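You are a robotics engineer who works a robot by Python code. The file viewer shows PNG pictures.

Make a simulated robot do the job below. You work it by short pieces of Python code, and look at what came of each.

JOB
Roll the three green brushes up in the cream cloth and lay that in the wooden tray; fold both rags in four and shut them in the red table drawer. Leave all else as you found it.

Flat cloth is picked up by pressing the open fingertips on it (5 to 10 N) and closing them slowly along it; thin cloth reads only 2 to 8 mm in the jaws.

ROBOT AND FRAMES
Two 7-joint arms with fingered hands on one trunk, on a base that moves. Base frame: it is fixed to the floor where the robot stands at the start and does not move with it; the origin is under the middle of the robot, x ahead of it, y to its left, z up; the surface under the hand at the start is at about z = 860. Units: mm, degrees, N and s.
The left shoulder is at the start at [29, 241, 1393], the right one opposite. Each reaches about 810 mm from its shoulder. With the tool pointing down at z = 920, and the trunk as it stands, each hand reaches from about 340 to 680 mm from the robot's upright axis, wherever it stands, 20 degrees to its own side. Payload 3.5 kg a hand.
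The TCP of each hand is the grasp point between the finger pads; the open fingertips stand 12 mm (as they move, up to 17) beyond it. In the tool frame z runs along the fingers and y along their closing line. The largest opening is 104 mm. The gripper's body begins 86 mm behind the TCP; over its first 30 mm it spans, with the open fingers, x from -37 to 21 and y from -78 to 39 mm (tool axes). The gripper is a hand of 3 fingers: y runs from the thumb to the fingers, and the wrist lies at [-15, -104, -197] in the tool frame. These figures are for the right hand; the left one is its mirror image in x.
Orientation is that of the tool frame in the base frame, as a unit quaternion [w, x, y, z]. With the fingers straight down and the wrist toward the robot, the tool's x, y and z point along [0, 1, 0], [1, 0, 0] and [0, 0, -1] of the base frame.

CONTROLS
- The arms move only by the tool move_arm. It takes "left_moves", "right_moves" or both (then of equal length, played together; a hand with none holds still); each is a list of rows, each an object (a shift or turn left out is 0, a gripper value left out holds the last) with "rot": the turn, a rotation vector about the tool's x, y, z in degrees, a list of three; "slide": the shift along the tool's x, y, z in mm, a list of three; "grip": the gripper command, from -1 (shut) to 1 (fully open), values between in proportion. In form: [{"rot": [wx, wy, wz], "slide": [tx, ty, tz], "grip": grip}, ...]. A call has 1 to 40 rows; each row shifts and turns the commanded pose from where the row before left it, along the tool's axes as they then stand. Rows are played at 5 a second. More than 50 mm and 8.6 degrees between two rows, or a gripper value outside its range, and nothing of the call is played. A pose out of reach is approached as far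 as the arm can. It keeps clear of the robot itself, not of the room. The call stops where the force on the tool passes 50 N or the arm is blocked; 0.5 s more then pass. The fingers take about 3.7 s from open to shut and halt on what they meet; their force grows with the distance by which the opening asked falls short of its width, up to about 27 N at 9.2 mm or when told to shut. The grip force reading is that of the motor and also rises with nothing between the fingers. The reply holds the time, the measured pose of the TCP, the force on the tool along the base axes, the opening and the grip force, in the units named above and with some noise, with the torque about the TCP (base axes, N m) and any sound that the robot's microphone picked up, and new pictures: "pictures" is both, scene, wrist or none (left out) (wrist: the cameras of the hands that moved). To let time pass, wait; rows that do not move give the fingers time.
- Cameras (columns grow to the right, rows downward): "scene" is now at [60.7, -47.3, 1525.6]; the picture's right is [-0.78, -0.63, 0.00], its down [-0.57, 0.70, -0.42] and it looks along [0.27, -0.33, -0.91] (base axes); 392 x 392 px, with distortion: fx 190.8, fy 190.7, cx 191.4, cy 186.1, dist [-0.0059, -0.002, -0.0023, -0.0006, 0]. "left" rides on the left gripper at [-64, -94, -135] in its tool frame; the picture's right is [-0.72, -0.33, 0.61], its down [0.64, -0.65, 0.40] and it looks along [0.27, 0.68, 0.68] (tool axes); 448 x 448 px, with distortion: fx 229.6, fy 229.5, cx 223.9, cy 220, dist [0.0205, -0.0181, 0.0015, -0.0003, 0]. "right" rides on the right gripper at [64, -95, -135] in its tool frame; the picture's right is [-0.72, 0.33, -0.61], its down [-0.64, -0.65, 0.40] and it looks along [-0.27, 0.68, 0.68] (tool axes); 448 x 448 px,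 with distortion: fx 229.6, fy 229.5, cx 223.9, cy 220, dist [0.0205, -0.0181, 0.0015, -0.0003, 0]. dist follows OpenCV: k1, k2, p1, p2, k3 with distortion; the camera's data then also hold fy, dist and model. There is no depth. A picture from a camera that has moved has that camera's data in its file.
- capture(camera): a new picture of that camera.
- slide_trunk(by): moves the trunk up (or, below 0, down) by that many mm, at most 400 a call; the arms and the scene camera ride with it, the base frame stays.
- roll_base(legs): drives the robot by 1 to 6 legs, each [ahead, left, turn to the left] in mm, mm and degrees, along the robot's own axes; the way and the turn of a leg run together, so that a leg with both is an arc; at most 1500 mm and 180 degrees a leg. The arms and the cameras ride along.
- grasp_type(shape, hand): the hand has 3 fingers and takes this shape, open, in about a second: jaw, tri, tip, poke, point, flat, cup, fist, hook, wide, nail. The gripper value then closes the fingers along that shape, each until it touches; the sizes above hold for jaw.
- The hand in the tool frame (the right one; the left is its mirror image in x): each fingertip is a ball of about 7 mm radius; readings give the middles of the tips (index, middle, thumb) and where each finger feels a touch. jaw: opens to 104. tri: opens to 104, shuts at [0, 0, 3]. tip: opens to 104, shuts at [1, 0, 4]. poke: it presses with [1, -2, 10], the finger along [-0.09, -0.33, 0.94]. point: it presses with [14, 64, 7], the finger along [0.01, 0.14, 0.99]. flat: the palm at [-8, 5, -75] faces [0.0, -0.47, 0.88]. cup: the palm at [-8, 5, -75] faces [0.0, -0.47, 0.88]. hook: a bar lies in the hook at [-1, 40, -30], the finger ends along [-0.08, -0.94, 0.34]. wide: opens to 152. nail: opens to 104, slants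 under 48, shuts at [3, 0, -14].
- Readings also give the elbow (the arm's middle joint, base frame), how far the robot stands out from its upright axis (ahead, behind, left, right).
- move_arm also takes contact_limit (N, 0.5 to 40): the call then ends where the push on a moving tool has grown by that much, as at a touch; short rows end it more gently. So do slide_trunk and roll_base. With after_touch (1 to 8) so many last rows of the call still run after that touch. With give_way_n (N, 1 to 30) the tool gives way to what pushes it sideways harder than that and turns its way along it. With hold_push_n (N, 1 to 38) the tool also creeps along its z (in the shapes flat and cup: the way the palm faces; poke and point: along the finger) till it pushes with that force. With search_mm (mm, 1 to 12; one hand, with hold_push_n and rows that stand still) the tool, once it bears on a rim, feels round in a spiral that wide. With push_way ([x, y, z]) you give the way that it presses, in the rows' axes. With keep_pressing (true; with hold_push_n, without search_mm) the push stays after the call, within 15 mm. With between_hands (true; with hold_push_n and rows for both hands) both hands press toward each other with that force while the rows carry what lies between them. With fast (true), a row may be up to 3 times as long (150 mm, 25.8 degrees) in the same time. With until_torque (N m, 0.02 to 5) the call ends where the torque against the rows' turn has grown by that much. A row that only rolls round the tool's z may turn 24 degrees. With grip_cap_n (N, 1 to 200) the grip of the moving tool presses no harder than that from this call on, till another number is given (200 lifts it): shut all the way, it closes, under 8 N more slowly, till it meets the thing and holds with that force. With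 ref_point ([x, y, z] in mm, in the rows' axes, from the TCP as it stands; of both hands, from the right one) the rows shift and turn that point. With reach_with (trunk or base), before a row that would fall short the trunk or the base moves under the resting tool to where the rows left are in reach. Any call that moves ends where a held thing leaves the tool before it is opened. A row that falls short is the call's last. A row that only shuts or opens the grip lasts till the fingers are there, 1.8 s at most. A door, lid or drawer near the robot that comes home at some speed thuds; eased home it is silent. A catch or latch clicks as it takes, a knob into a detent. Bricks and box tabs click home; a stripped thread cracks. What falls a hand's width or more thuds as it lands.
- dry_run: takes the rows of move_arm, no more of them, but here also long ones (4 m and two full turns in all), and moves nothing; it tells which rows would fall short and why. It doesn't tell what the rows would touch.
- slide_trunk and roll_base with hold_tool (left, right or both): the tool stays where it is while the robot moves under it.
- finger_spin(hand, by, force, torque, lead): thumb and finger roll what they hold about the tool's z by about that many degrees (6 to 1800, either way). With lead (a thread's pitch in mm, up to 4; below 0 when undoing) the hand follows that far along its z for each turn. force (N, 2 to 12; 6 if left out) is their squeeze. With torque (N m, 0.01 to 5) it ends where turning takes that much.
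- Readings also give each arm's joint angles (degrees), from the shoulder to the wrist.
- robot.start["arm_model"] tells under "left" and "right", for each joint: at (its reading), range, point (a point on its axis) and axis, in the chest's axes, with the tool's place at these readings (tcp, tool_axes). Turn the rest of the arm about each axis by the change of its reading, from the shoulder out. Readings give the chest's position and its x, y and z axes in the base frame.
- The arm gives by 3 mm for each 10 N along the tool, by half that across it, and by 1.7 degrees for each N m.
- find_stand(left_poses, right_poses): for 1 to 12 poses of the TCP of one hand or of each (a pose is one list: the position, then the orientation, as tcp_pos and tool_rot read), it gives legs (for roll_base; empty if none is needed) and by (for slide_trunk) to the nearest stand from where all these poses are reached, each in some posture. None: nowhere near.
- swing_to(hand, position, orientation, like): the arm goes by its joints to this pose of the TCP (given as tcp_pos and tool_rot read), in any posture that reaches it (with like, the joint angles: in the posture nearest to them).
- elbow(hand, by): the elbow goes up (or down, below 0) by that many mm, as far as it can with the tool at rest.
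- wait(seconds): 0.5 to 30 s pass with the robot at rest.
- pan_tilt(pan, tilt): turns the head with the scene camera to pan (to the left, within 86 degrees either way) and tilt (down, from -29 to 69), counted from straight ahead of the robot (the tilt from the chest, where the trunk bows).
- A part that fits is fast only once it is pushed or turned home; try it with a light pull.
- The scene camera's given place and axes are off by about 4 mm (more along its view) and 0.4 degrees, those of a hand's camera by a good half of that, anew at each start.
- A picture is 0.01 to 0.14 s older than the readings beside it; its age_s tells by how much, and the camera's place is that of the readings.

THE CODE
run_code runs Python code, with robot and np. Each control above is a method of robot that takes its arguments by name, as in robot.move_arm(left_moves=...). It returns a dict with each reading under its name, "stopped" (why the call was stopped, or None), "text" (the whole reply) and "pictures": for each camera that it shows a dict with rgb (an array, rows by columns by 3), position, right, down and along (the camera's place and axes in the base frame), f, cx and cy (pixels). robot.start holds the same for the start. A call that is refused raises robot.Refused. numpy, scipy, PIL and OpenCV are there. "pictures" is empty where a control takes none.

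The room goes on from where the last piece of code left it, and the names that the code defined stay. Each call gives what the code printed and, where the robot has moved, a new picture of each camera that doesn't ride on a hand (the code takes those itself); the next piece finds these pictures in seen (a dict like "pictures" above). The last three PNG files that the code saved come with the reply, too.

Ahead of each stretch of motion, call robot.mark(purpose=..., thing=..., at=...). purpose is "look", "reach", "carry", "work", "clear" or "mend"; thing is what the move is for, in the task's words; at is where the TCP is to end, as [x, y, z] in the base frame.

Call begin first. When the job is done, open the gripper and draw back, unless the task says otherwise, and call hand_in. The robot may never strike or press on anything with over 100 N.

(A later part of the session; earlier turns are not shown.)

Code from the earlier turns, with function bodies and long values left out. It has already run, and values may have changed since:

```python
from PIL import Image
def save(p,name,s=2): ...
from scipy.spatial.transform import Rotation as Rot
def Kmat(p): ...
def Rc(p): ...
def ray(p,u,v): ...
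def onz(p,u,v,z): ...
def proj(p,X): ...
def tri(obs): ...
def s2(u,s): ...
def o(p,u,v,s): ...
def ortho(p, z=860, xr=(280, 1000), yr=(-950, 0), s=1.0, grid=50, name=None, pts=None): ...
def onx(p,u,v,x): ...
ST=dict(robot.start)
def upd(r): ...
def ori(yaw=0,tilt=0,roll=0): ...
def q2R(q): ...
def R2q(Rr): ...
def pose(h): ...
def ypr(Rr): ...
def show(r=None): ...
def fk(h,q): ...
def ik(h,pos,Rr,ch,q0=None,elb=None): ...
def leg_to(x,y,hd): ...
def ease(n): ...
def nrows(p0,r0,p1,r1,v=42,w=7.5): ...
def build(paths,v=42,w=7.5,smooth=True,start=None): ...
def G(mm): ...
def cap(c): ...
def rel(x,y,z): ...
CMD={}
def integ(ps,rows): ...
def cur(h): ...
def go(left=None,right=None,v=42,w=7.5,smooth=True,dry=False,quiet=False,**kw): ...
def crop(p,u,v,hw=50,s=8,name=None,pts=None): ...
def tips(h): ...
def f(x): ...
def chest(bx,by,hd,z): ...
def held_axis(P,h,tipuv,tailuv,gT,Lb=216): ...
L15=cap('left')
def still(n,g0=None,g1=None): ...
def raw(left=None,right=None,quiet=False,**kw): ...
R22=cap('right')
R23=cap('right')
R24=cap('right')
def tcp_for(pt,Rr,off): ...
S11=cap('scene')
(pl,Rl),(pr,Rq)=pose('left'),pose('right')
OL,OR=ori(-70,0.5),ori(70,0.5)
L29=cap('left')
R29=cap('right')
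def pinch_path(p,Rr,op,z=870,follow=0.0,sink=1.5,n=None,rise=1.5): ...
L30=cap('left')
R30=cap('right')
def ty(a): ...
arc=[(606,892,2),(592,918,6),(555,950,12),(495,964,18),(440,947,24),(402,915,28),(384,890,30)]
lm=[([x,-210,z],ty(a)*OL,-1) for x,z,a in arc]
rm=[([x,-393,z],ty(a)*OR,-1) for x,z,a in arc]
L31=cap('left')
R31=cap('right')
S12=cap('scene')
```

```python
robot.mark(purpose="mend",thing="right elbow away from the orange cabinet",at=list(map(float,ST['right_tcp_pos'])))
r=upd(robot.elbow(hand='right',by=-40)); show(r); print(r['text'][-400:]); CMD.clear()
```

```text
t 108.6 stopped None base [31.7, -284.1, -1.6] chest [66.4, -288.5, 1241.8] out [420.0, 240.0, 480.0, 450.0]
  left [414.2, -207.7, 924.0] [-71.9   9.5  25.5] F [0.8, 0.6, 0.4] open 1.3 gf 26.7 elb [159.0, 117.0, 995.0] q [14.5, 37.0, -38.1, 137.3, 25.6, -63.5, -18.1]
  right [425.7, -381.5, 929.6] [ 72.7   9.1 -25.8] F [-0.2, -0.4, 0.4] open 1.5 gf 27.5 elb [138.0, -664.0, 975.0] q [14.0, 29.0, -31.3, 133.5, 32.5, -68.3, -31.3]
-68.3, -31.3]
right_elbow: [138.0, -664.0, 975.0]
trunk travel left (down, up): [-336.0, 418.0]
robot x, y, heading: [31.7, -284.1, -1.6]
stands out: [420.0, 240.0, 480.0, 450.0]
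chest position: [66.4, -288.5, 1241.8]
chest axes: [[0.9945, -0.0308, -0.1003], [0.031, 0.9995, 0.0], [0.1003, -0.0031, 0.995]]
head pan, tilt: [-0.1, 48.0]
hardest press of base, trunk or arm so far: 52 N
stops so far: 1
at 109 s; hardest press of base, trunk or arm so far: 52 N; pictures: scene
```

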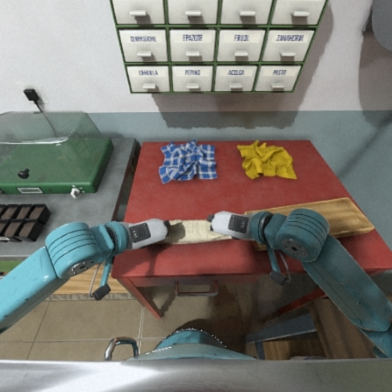

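```python
def shoulder(h):
    return np.array(ST['chest position'])+np.array(ST['chest axes']).T@np.array([20,240.5*(1 if h=='left' else -1),0])
def wrist(h,p,Rr): return np.array(p,float)+Rr.apply([15 if h=='left' else -15,-104,-197])
LU,LF=303.,281.
def circ(h,W,S=None):
    S=shoulder(h) if S is None else S; d=np.linalg.norm(W-S); u=(W-S)/d; a=(LU**2-LF**2+d*d)/(2*d); rad=np.sqrt(max(LU**2-a*a,0))
    dn=np.array([0,0,-1.]); dn-=u*(dn@u); dn/=np.linalg.norm(dn); out=np.cross(u,dn)*(1 if h=='left' else -1)
    return S+u*a,rad,dn,out,d
def swivel(h):
    c,rad,dn,out,d=circ(h,wrist(h,*pose(h))); e=np.array(ST[h+'_elbow'])-c; return np.degrees(np.arctan2(e@out,e@dn))
def elb(h,p,Rr,psi=None,S=None):
    psi=swivel(h) if psi is None else psi; c,rad,dn,out,d=circ(h,wrist(h,p,Rr),S)
    return (c+rad*(dn*np.cos(np.radians(psi))+out*np.sin(np.radians(psi)))).round(),round(d)
print(swivel('right'),swivel('left'),elb('right',*pose('right')))
for a,yw in ((30,70),(15,70),(15,55),(10,45)):
    print(a,yw,[elb('right',[386,-393,890],ty(a)*ori(yw,0.5),ps) for ps in (None,swivel('right')+10)])
```

```text
34.27555324583589 43.097293457319154 (array([ 137., -665.,  975.]), 283)
30 70 [(array([  67., -679.,  976.]), 271), (array([  92., -710.,  997.]), 271)]
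15 70 [(array([ 115., -668.,  973.]), 290), (array([ 135., -700.,  996.]), 290)]
15 55 [(array([  99., -673.,  974.]), 275), (array([ 123., -704.,  996.]), 275)]
10 45 [(array([ 109., -671.,  974.]), 274), (array([ 135., -701.,  996.]), 274)]
at 109 s; hardest press of base, trunk or arm so far: 52 N; pictures: none, as the robot has not moved
```

```python
robot.mark(purpose="work",thing="roll the cream cloth round the brushes",at=[386,-391,890])
r=go(left=[([400,-208,910],ty(20)*OL,-1),([384,-208,888],ty(15)*OL,-1)],right=[([403,-388,912],ty(20)*OR,-1),([387,-391,888],ty(15)*OR,-1)],v=14)
L31=cap('left');R31=cap('right'); save(L31,'a.png',2); save(R31,'b.png',2)
S12=cap('scene'); ortho(S12,z=872,xr=(320,640),yr=(-520,-100),name='c.png',s=2.2,grid=20); print(swivel('right'))
```

```text
t 110.2 stopped None base [31.7, -284.1, -1.6] chest [66.3, -288.6, 1241.9] out [390.0, 240.0, 480.0, 460.0]
  left [383.4, -207.9, 888.0] [-70.8   5.2  14.3] F [0.8, 0.0, 0.5] open 1.3 gf 26.7 elb [157.0, 117.0, 994.0] q [14.1, 37.1, -39.3, 134.1, 33.1, -66.7, -16.2]
  right [387.0, -390.6, 887.8] [ 70.8   5.8 -14.2] F [-0.2, 0.0, 0.7] open 1.5 gf 26.7 elb [121.0, -675.0, 977.0] q [10.5, 31.3, -31.0, 131.4, 38.8, -70.2, -28.6]
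  >> ['hardest press of base, trunk or arm so far: 52 N', 'stops so far: 1']
36.556361044645364
at 110 s; hardest press of base, trunk or arm so far: 52 N; pictures: scene, a.png, b.png, c.png
```

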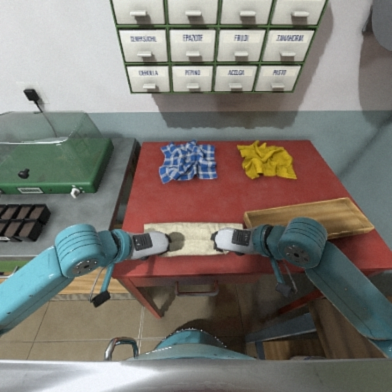

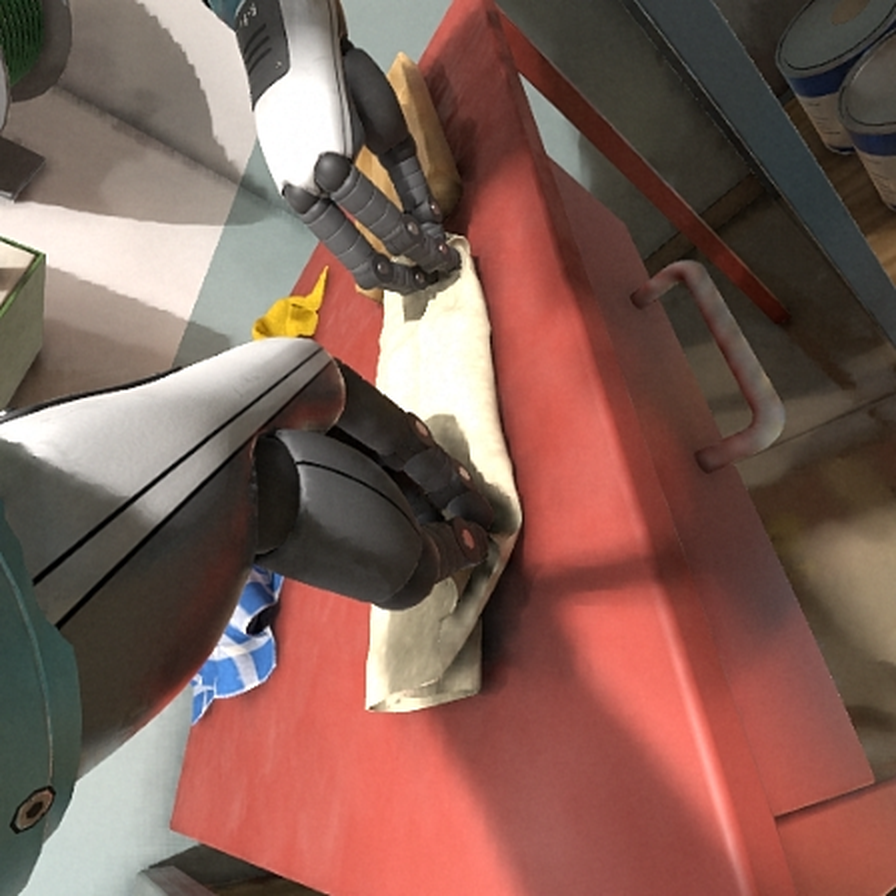

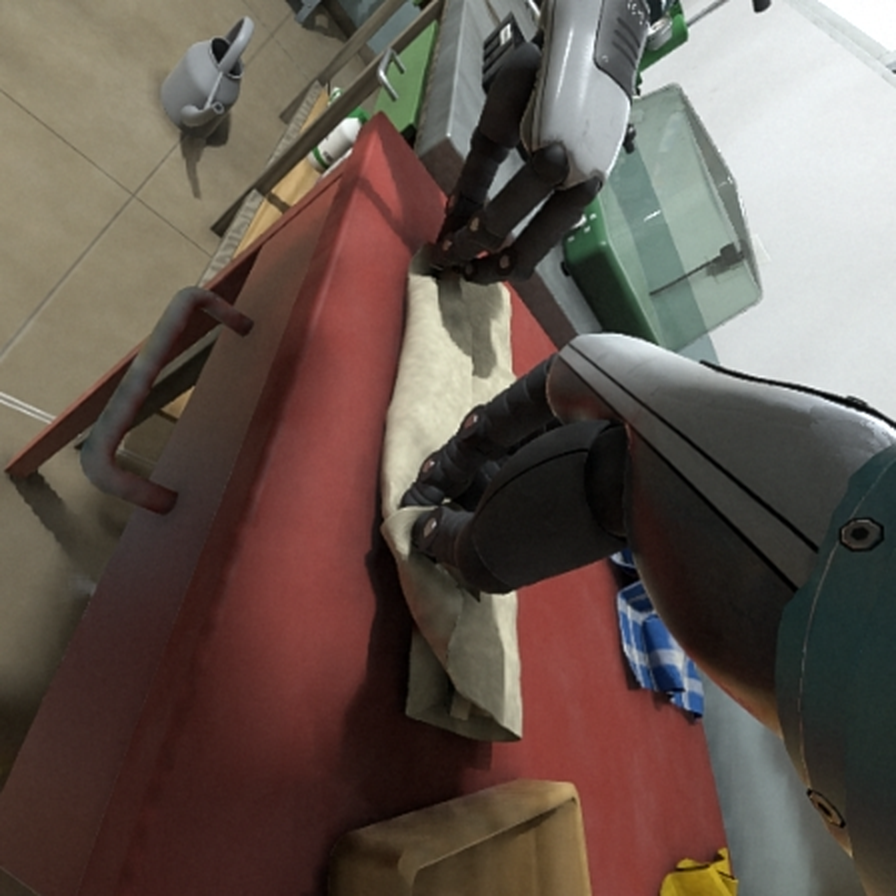

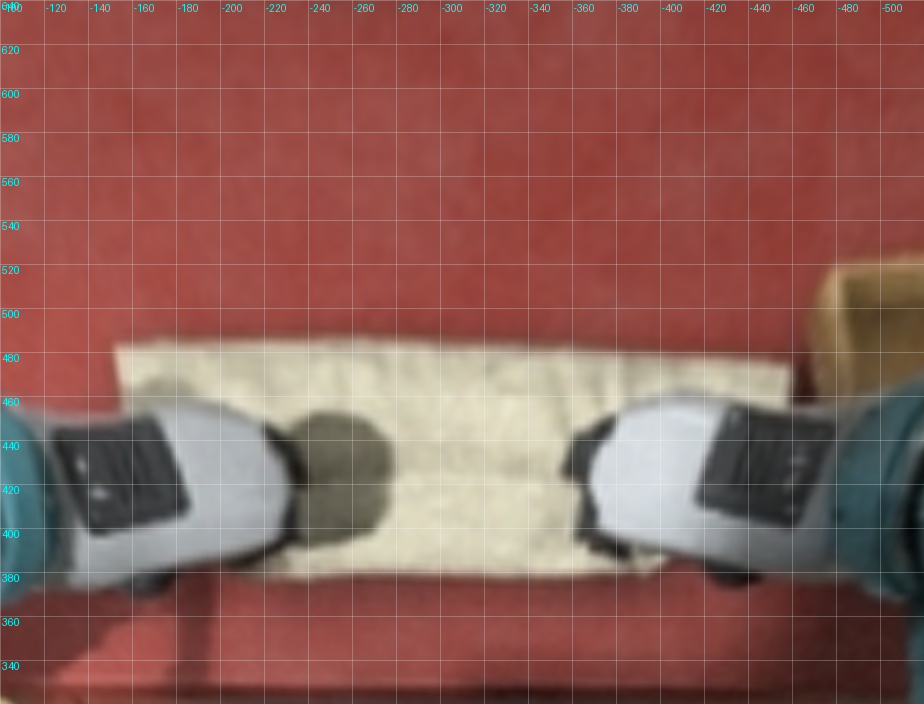

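```python
A,B=ty(13)*OL,ty(13)*OR
print(elb('right',[377,-391,880],B),elb('right',[400,-410,925],ty(5)*ori(60)))
r=go(left=[([373,-208,880],A,-1,2),([373,-205,879],A,G(30),6),([385,-195,925],ty(5)*ori(-60),G(45),3)],right=[([377,-391,880],B,-1,2),([377,-394,879],B,G(30),6),([400,-398,925],ty(5)*ori(60),G(45),3)],v=20)
L32=cap('left');R32=cap('right'); save(L32,'a.png',2); save(R32,'b.png',2)
S13=cap('scene'); ortho(S13,z=872,xr=(300,620),yr=(-520,-100),name='c.png',s=2.2,grid=20); print(swivel('right'))
```

```text
(array([ 115., -676.,  977.]), 292) (array([ 160., -673.,  986.]), 293)
t 113.9 stopped None base [31.7, -284.1, -1.6] chest [66.4, -288.5, 1242.1] out [420.0, 240.0, 480.0, 430.0]
  left [385.3, -195.1, 924.4] [-60.    2.7   4. ] F [-0.2, 0.1, 0.0] open 42.0 gf 0.0 elb [182.0, 110.0, 998.0] q [19.4, 35.2, -33.6, 136.2, 41.1, -79.9, -3.0]
  right [399.9, -398.2, 925.4] [59.9  2.2 -4.2] F [0.1, -0.1, 0.2] open 42.4 gf 0.0 elb [163.0, -655.0, 977.0] q [18.9, 26.4, -27.0, 130.9, 42.7, -86.2, -14.2]
  >> ['hardest press of base, trunk or arm so far: 52 N', 'stops so far: 1']
32.54921818880753
at 114 s; hardest press of base, trunk or arm so far: 52 N; pictures: scene, a.png, b.png, c.png
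```

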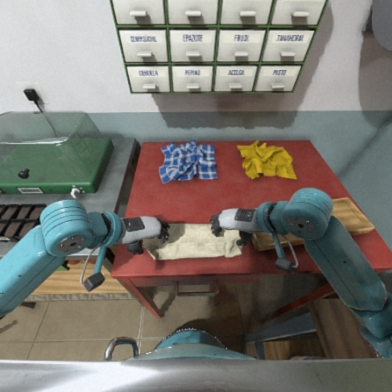

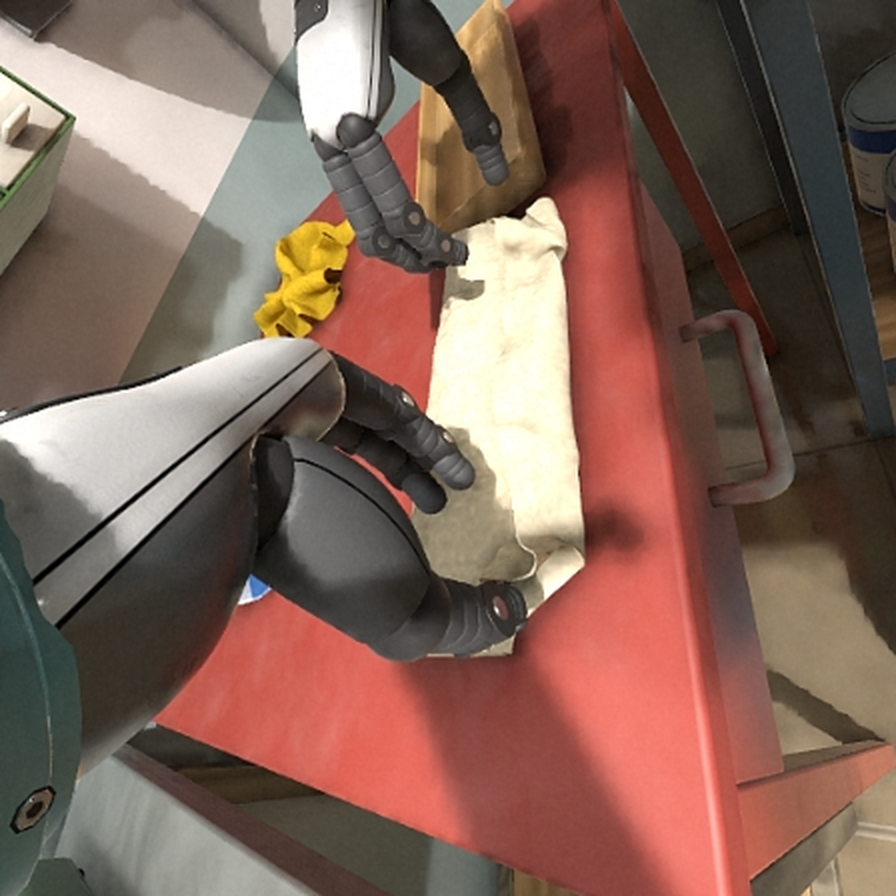

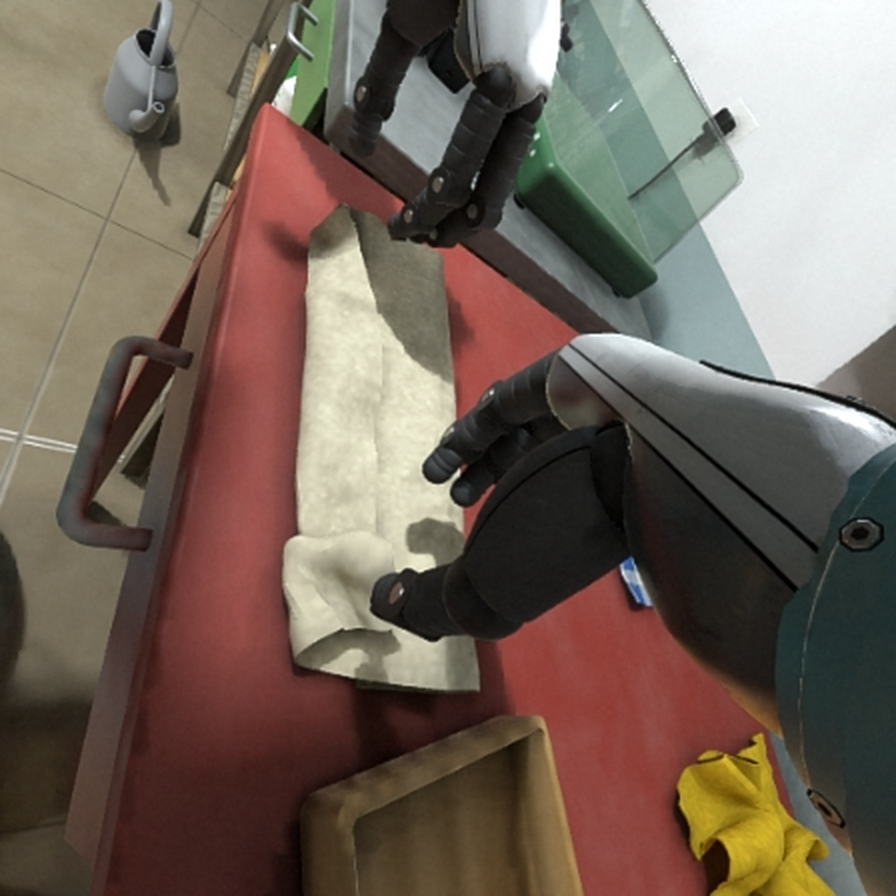

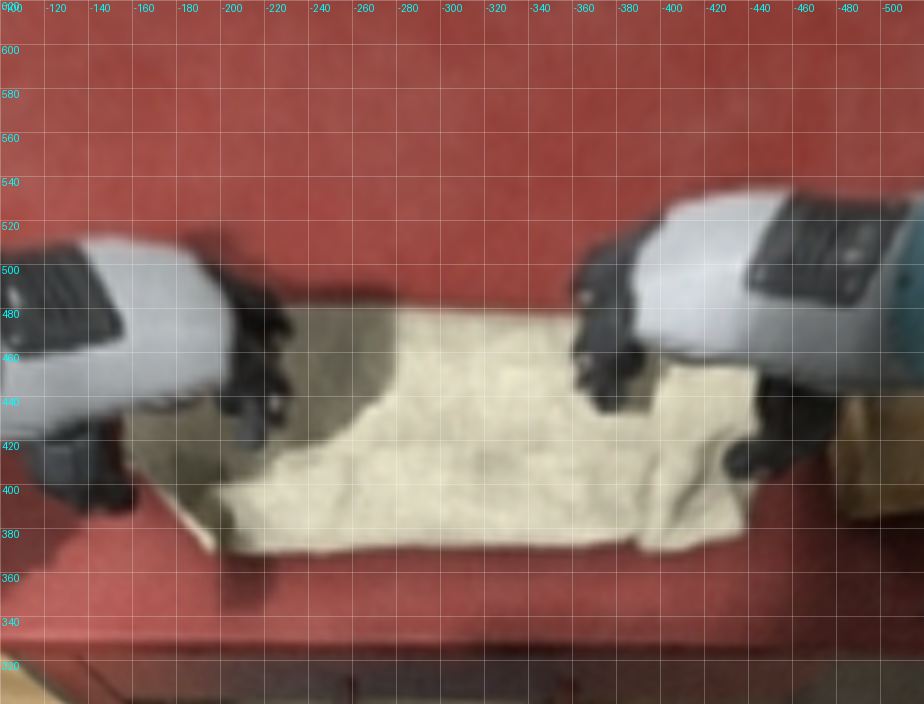

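```python
def mosaic(ps,z,xr,yr,s,name,grid=20):
    ims=[ortho(p,z=z,xr=xr,yr=yr,s=s,grid=grid) for p in ps]; W=ims[0].width; H=ims[0].height
    m=Image.new('RGB',(W,H*len(ims)))
    for i,im in enumerate(ims): m.paste(im,(0,i*H))
    m.save(name)
print('far-left rim',tri([o(L15,365,166,2),o(R32,538,719,2),o(R24,482,678,2)]))
print('far-right rim',tri([o(L15,286,124,2),o(S11,1042,592,3)]))
print('near-left rim',tri([o(L15,445,42,2),o(R32,308,806,2)]))
mosaic([S11,L15,R32],893,(370,590),(-900,-440),1.7,'a.png')
mosaic([R23,R24,R22],893,(370,590),(-760,-440),1.7,'b.png')
```

```text
far-left rim (array([ 501.5, -466.3,  876.6]), [4.1, 6.0, 3.3])
far-right rim (array([ 548.8, -839.1,  883.3]), [4.5, 4.5])
near-left rim (array([ 382.2, -482.2,  881.5]), [3.8, 3.8])
at 114 s; hardest press of base, trunk or arm so far: 52 N; pictures: a.png, b.png
```

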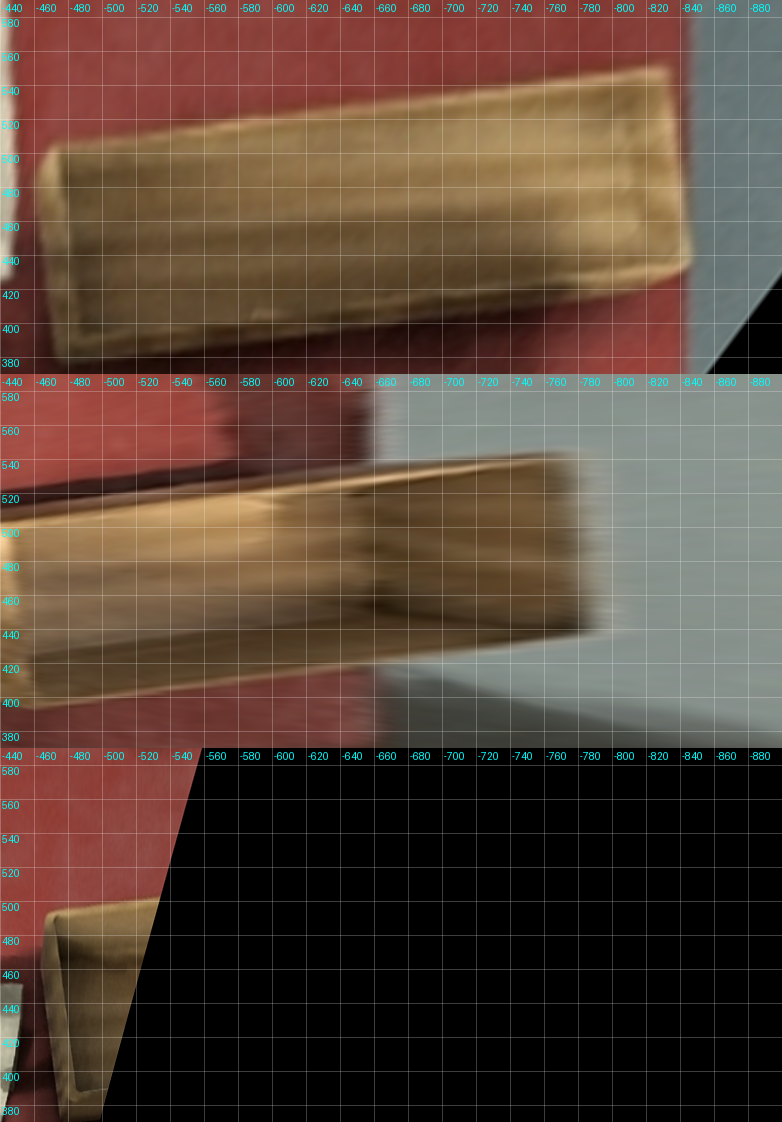

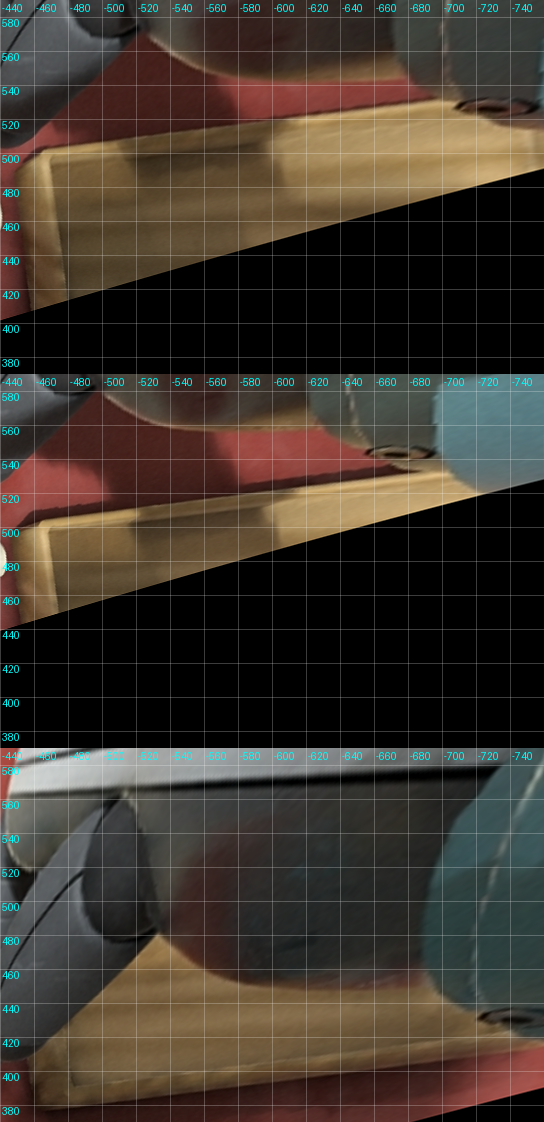

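```python
crop(R32,195,230,125,4,'a.png'); crop(L32,250,215,125,4,'b.png')
ims=[ortho(p,z=872,xr=(330,510),yr=(-480,-130),s=2.6,grid=20) for p in (R32,L32)]
m=Image.new('RGB',(ims[0].width,ims[0].height*2)); m.paste(ims[0],(0,0)); m.paste(ims[1],(0,ims[0].height)); m.save('c.png')
```

```text
at 114 s; hardest press of base, trunk or arm so far: 52 N; pictures: a.png, b.png, c.png
```

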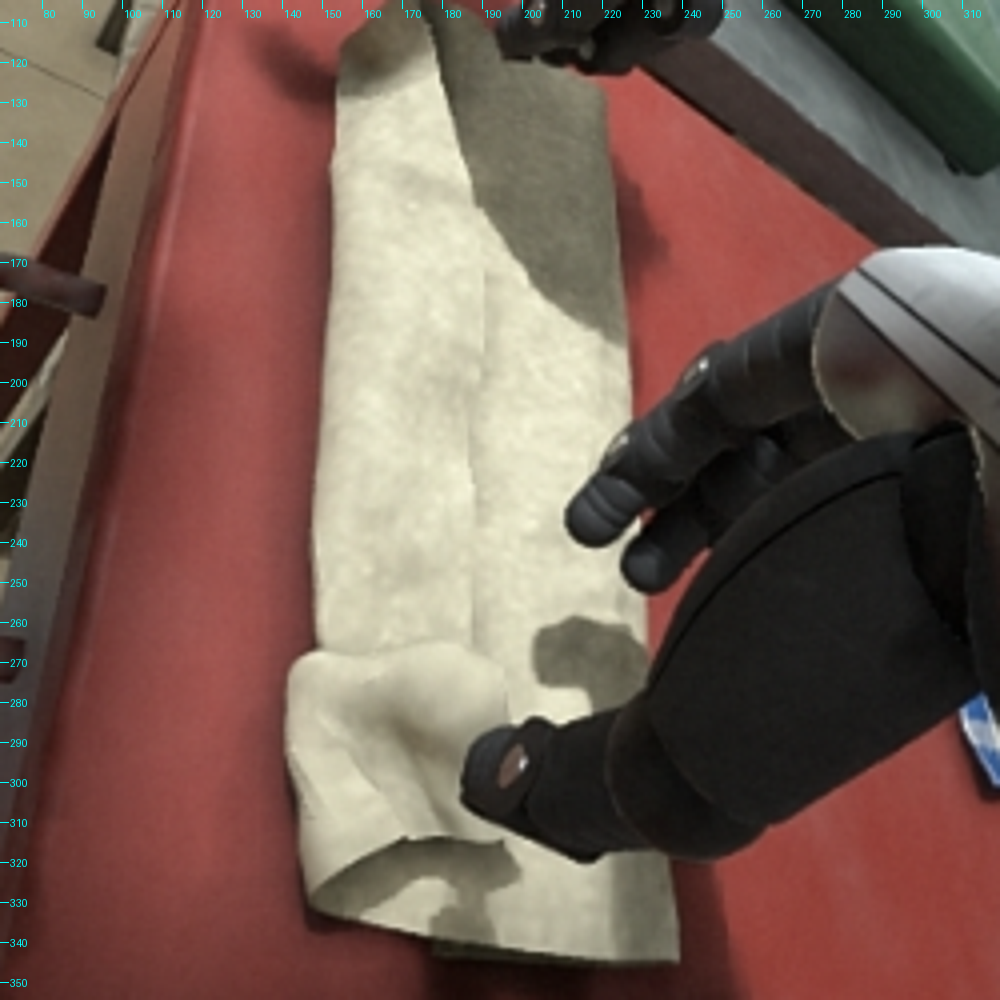

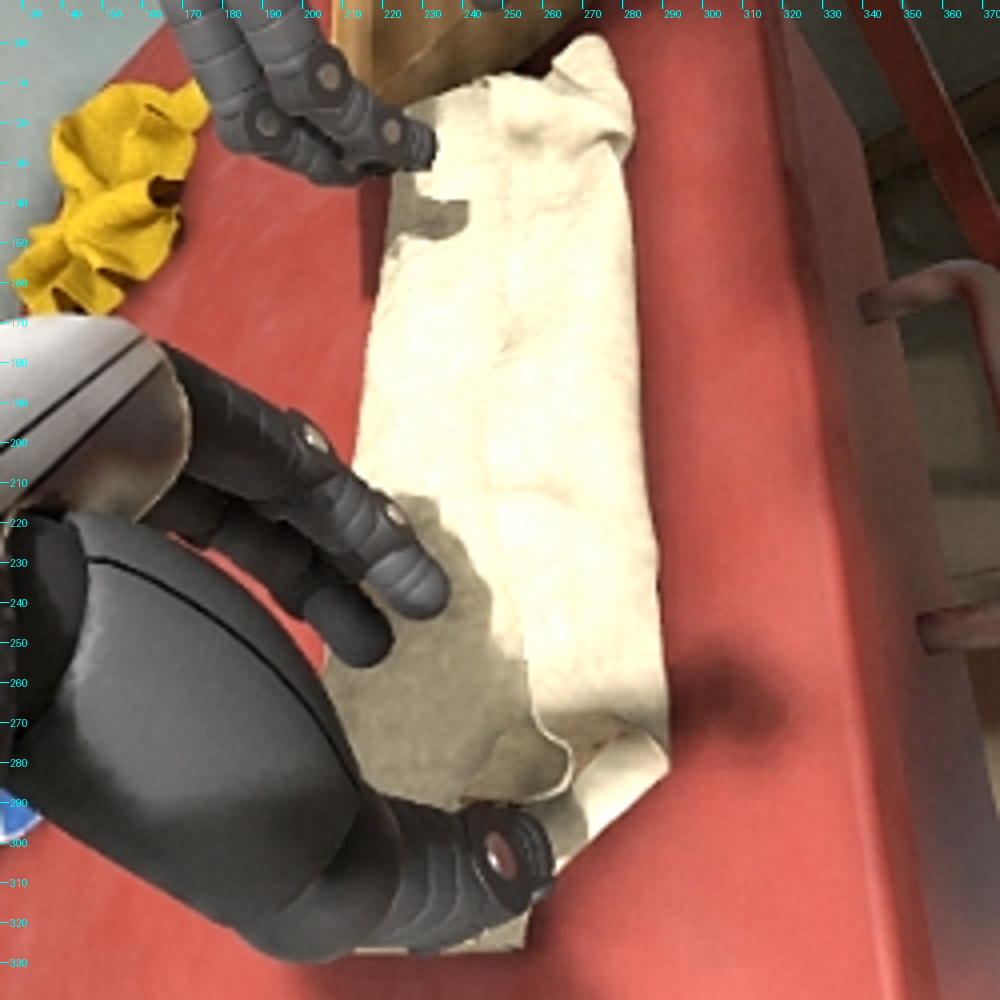

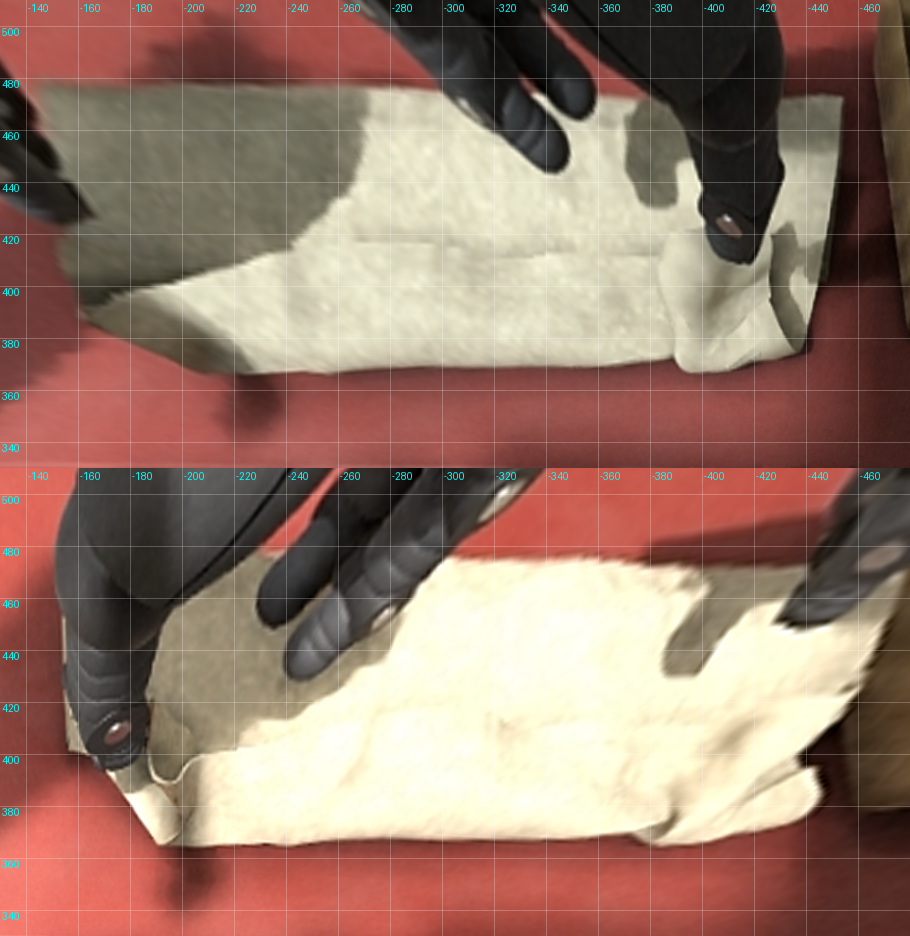

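```python
robot.mark(purpose="reach",thing="the cloth roll",at=[440,-300,875])
O0=ori(0,0)
lm=[([430,-120,950],ori(-40),G(50)),([500,-60,965],ori(-30),G(50)),([500,-60,965],ori(-30),G(50)),([500,-60,965],ori(-30),G(50))]
rm=[([425,-375,930],ori(35),G(70)),([447,-300,905],O0,G(70)),([447,-300,874.5],O0,G(70),4),([430,-300,874.5],O0,1,7)]
go(left=lm,right=rm,dry=True,v=35)
r=go(left=lm,right=rm,v=35)
L33=cap('left');R33=cap('right'); save(L33,'a.png',2); save(R33,'b.png',2)
ortho(R33,z=870,xr=(320,520),yr=(-480,-130),s=2.6,grid=20,name='c.png',pts=tips('right'))
```

```text
20 rows; every row is in reach
left fingertips at the last pose, as now bent (base frame): [[522.0, -80.0, 962.0], [531.0, -66.0, 962.0], [474.0, -45.0, 963.0]]
right fingertips at the last pose, as now bent (base frame): [[459.0, -294.0, 870.0], [460.0, -311.0, 870.0], [400.0, -300.0, 871.0]]
t 118.2 stopped None base [31.7, -284.1, -1.6] chest [66.4, -288.5, 1241.9] out [530.0, 240.0, 510.0, 310.0]
  left [500.1, -60.2, 966.1] [-30.1  -0.2  -0. ] F [-0.5, -0.1, -0.2] open 48.5 gf 0.1 elb [210.1, 139.0, 1032.0] q [27.0, 40.7, -15.2, 120.8, 48.3, -85.1, 6.8]
  right [429.6, -300.4, 874.0] [-0.2  0.1 -0.1] F [0.3, -0.1, -0.1] open 97.7 gf 0.0 elb [185.0, -528.0, 956.0] q [22.9, 3.5, -52.8, 113.3, -13.2, -97.3, 48.3]
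  >> ['hardest press of base, trunk or arm so far: 52 N', 'stops so far: 1']
at 118 s; hardest press of base, trunk or arm so far: 52 N; pictures: scene, a.png, b.png, c.png
```

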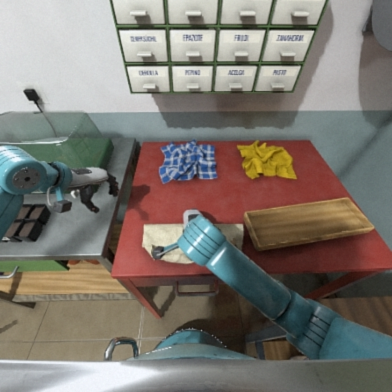

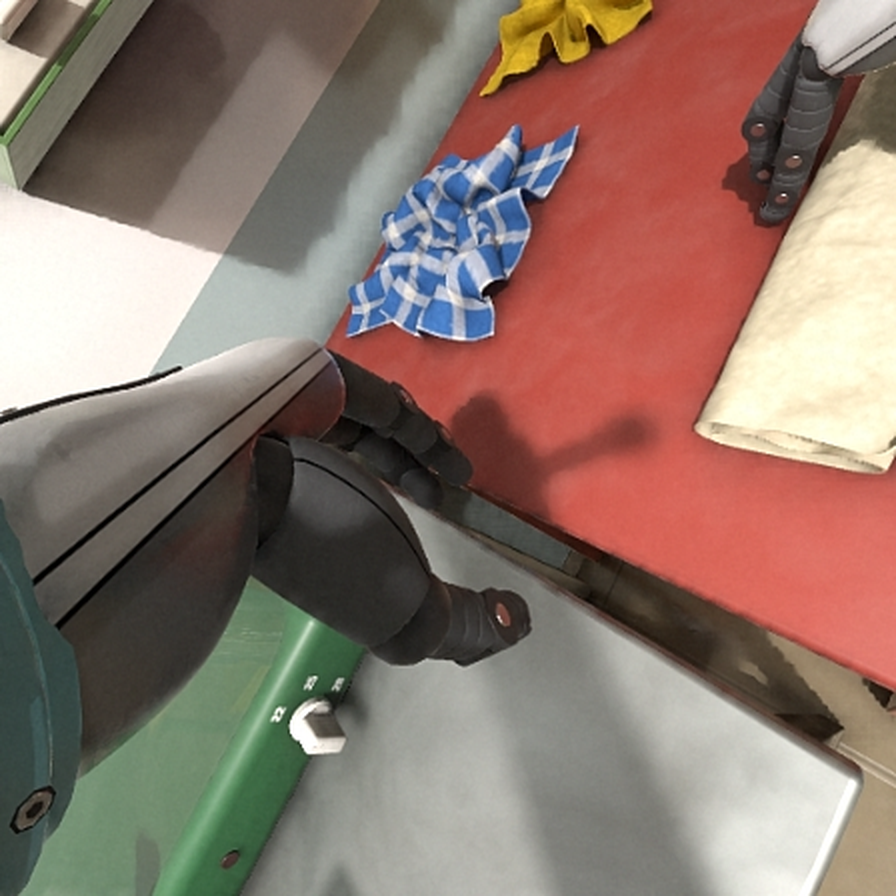

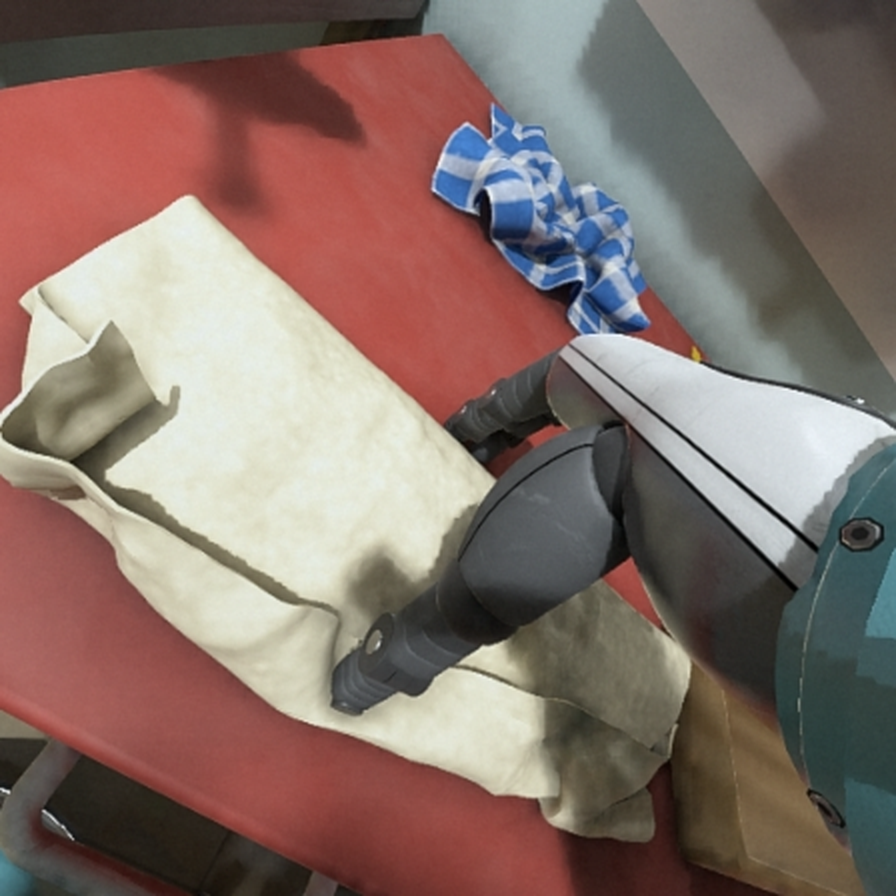

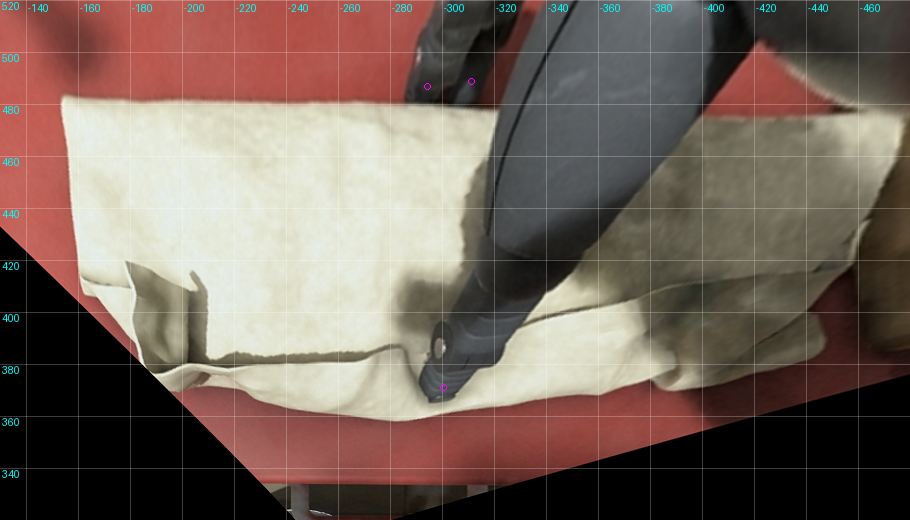

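```python
r=go(right=[([431,-300,889],ori(0,-2),1,2),([441,-300,889],ori(0,-2),G(74),5),([441,-300,875.5],ori(0,-1),G(74),3),([441,-300,875],ori(0,-1),-1,12)],v=20,grip_cap_n=8)
print(ST['right_fingertips'])
L34=cap('left');R34=cap('right'); save(L34,'a.png',2); save(R34,'b.png',2)
```

```text
t 127.1 stopped None base [31.7, -284.1, -1.6] chest [66.4, -288.5, 1241.9] out [530.0, 240.0, 510.0, 310.0]
  left [500.1, -60.2, 966.2] [-30.1  -0.2  -0. ] F [-0.5, 0.0, 0.0] open 48.5 gf 0.0 elb [210.1, 139.0, 1032.0] q [27.0, 40.7, -15.2, 120.8, 48.3, -85.1, 6.8]
  right [441.5, -299.6, 876.7] [ 0.3 -0.8 -0.2] F [0.6, 0.7, 2.9] open 45.8 gf 8.1 elb [193.0, -523.0, 959.0] q [24.5, 2.4, -51.0, 111.1, -11.4, -97.2, 46.7]
  >> ['left_mean force: [-0.48, -0.15, -0.01]', 'right_mean force: [0.39, 0.67, 2.49]', 'hardest press of base, trunk or arm so far: 52 N', 'stops so far: 1']
[[6.1, 24.5, 4.4], [-11.0, 25.2, 3.5], [0.6, -37.9, 3.4]]
at 127 s; hardest press of base, trunk or arm so far: 52 N; pictures: scene, a.png, b.png
```

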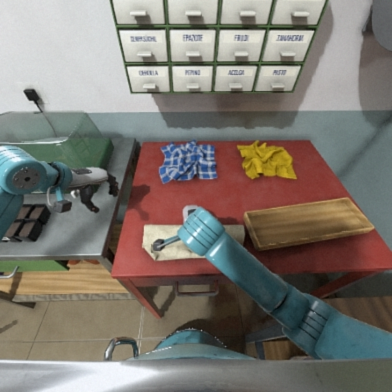

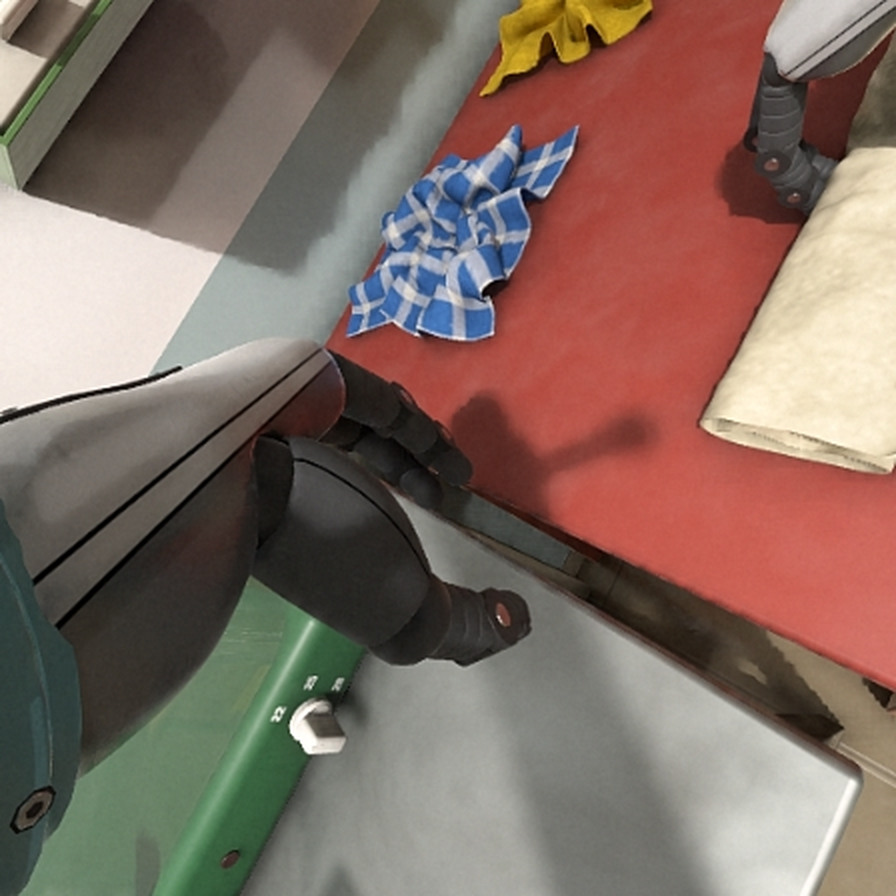

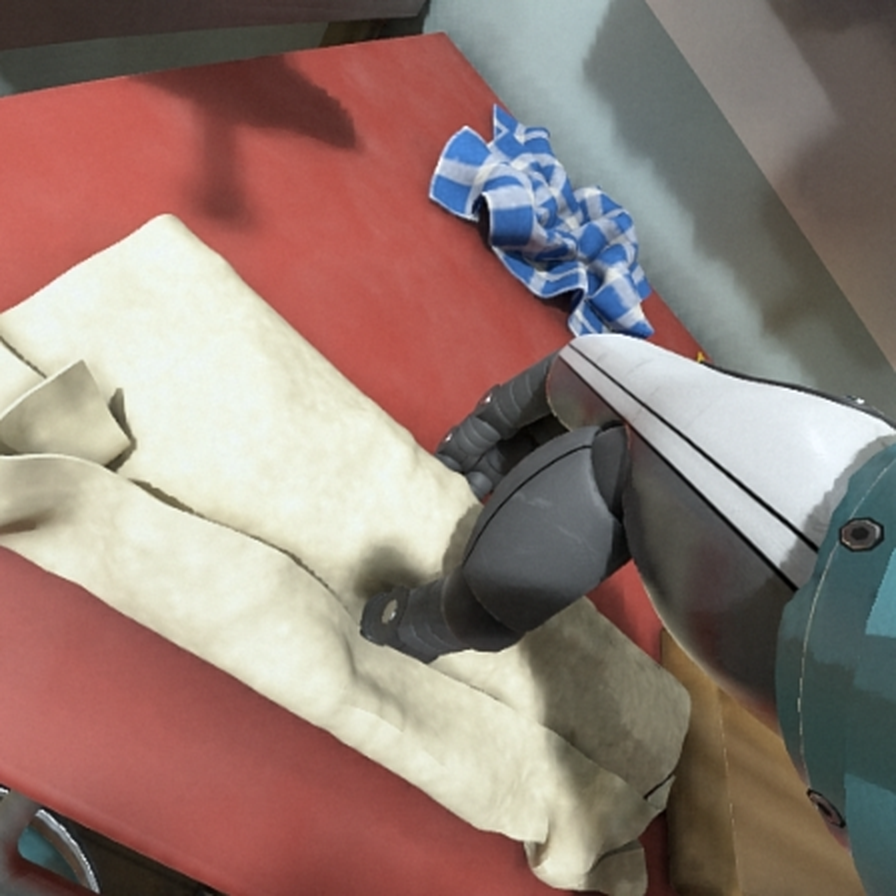

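```python
robot.mark(purpose="carry",thing="the cloth roll to the wooden tray",at=[455,-320,955])
r=go(right=[([443,-300,900],ori(0,-1),-1,3),([455,-310,955],ori(0,-6),-1,4)],v=20,grip_cap_n=10)
print(ST['right_fingertips'])
L35=cap('left');R35=cap('right'); save(L35,'a.png',2); save(R35,'b.png',2); S14=cap('scene'); crop(S14,195,235,65,6,'c.png')
```

```text
t 128.7 stopped stopped in row 7 (right hand): the held thing left the tool; the commanded pose is now the measured one base [31.7, -284.1, -1.6] chest [66.7, -288.7, 1242.2] out [530.0, 240.0, 510.0, 300.0]
  left [500.4, -60.4, 966.1] [-30.1  -0.2  -0. ] F [0.2, 0.1, 0.1] open 48.5 gf 0.0 elb [210.1, 139.0, 1032.0] q [26.9, 40.7, -15.2, 120.8, 48.3, -85.1, 6.8]
  right [453.6, -307.9, 946.9] [ 0.3 -5.3  0.2] F [0.2, 0.2, 0.0] open 7.4 gf 0.1 elb [241.0, -508.0, 985.0] q [34.1, -1.1, -45.5, 113.9, -2.4, -111.5, 42.8]
  >> ['hardest press of base, trunk or arm so far: 52 N', 'stops so far: 1', 'stopped in row 7 (right hand): the held thing left the tool; the commanded pose is now the measured one']
[[6.3, 8.4, 4.3], [-11.1, 9.0, 4.5], [0.1, -15.1, 2.7]]
at 129 s; hardest press of base, trunk or arm so far: 52 N; pictures: scene, a.png, b.png, c.png
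```

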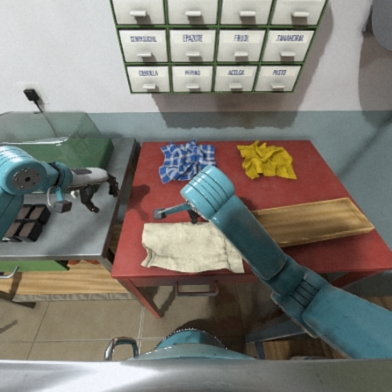

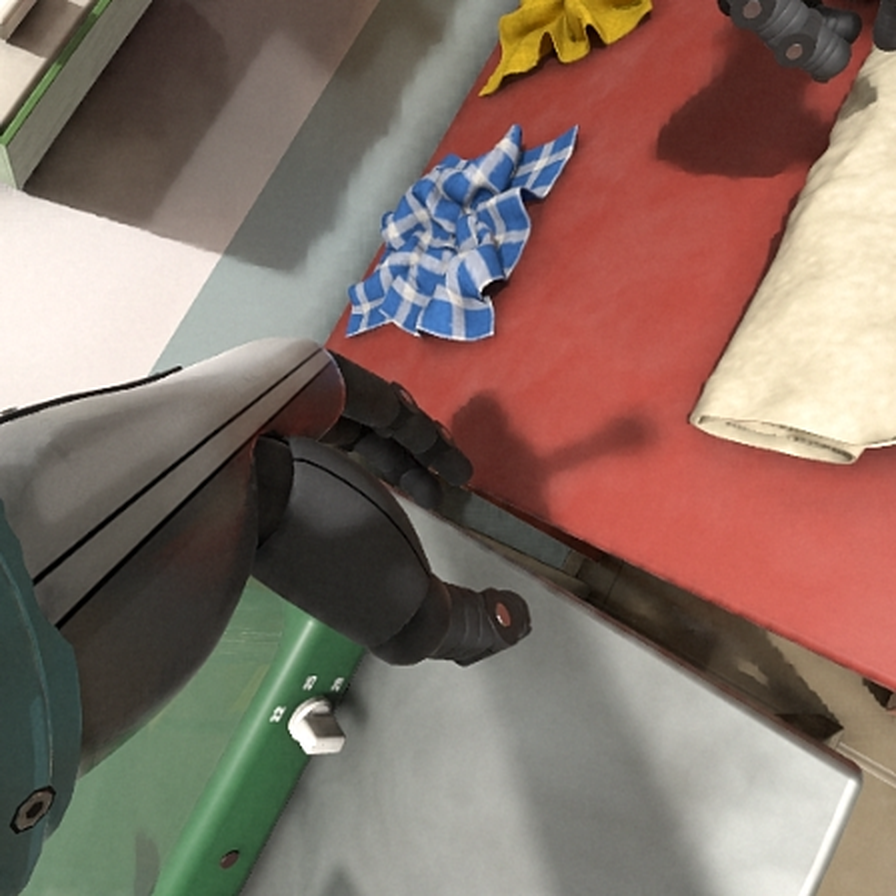

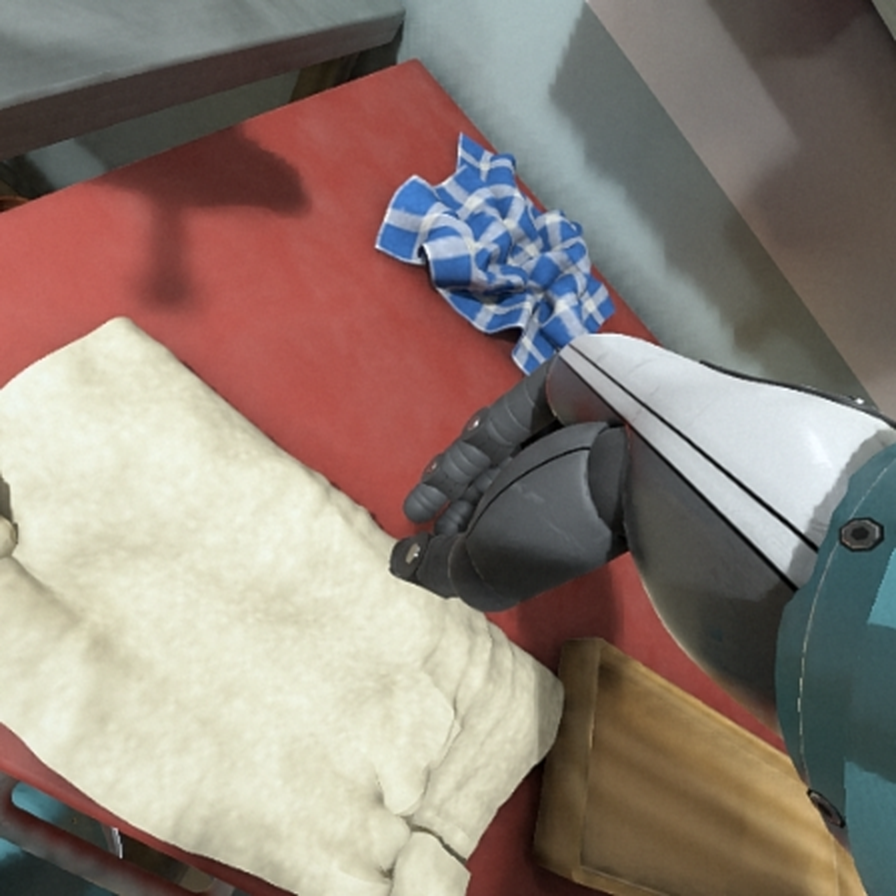

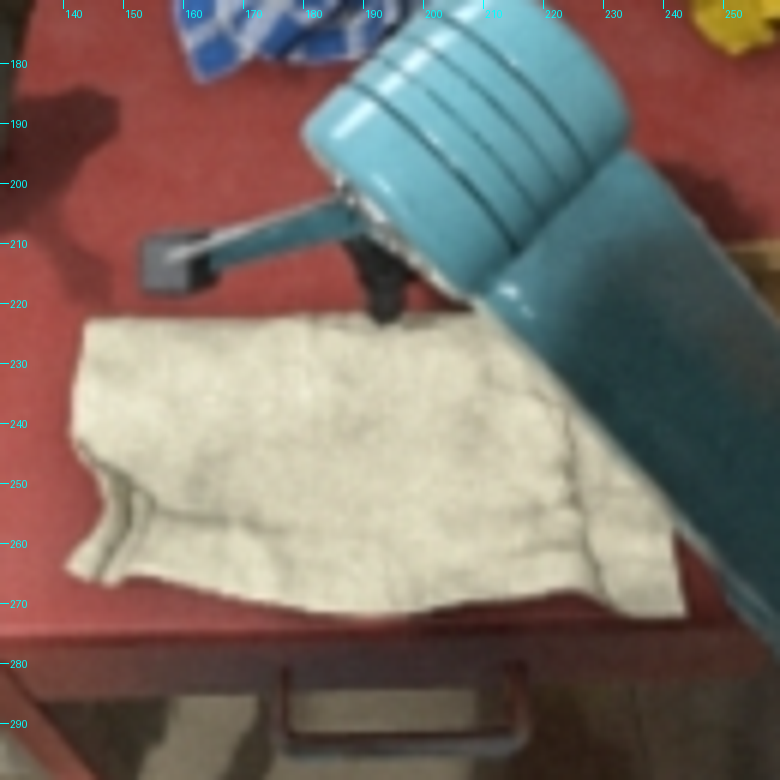

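```python
ims=[ortho(p,z=868,xr=(320,520),yr=(-490,-130),s=2.5,grid=20) for p in (R35,S14)]
m=Image.new('RGB',(ims[0].width,ims[0].height*2)); m.paste(ims[0],(0,0)); m.paste(ims[1],(0,ims[0].height)); m.save('a.png')
crop(L35,390,190,58,8,'b.png')
```

```text
at 129 s; hardest press of base, trunk or arm so far: 52 N; pictures: a.png, b.png
```

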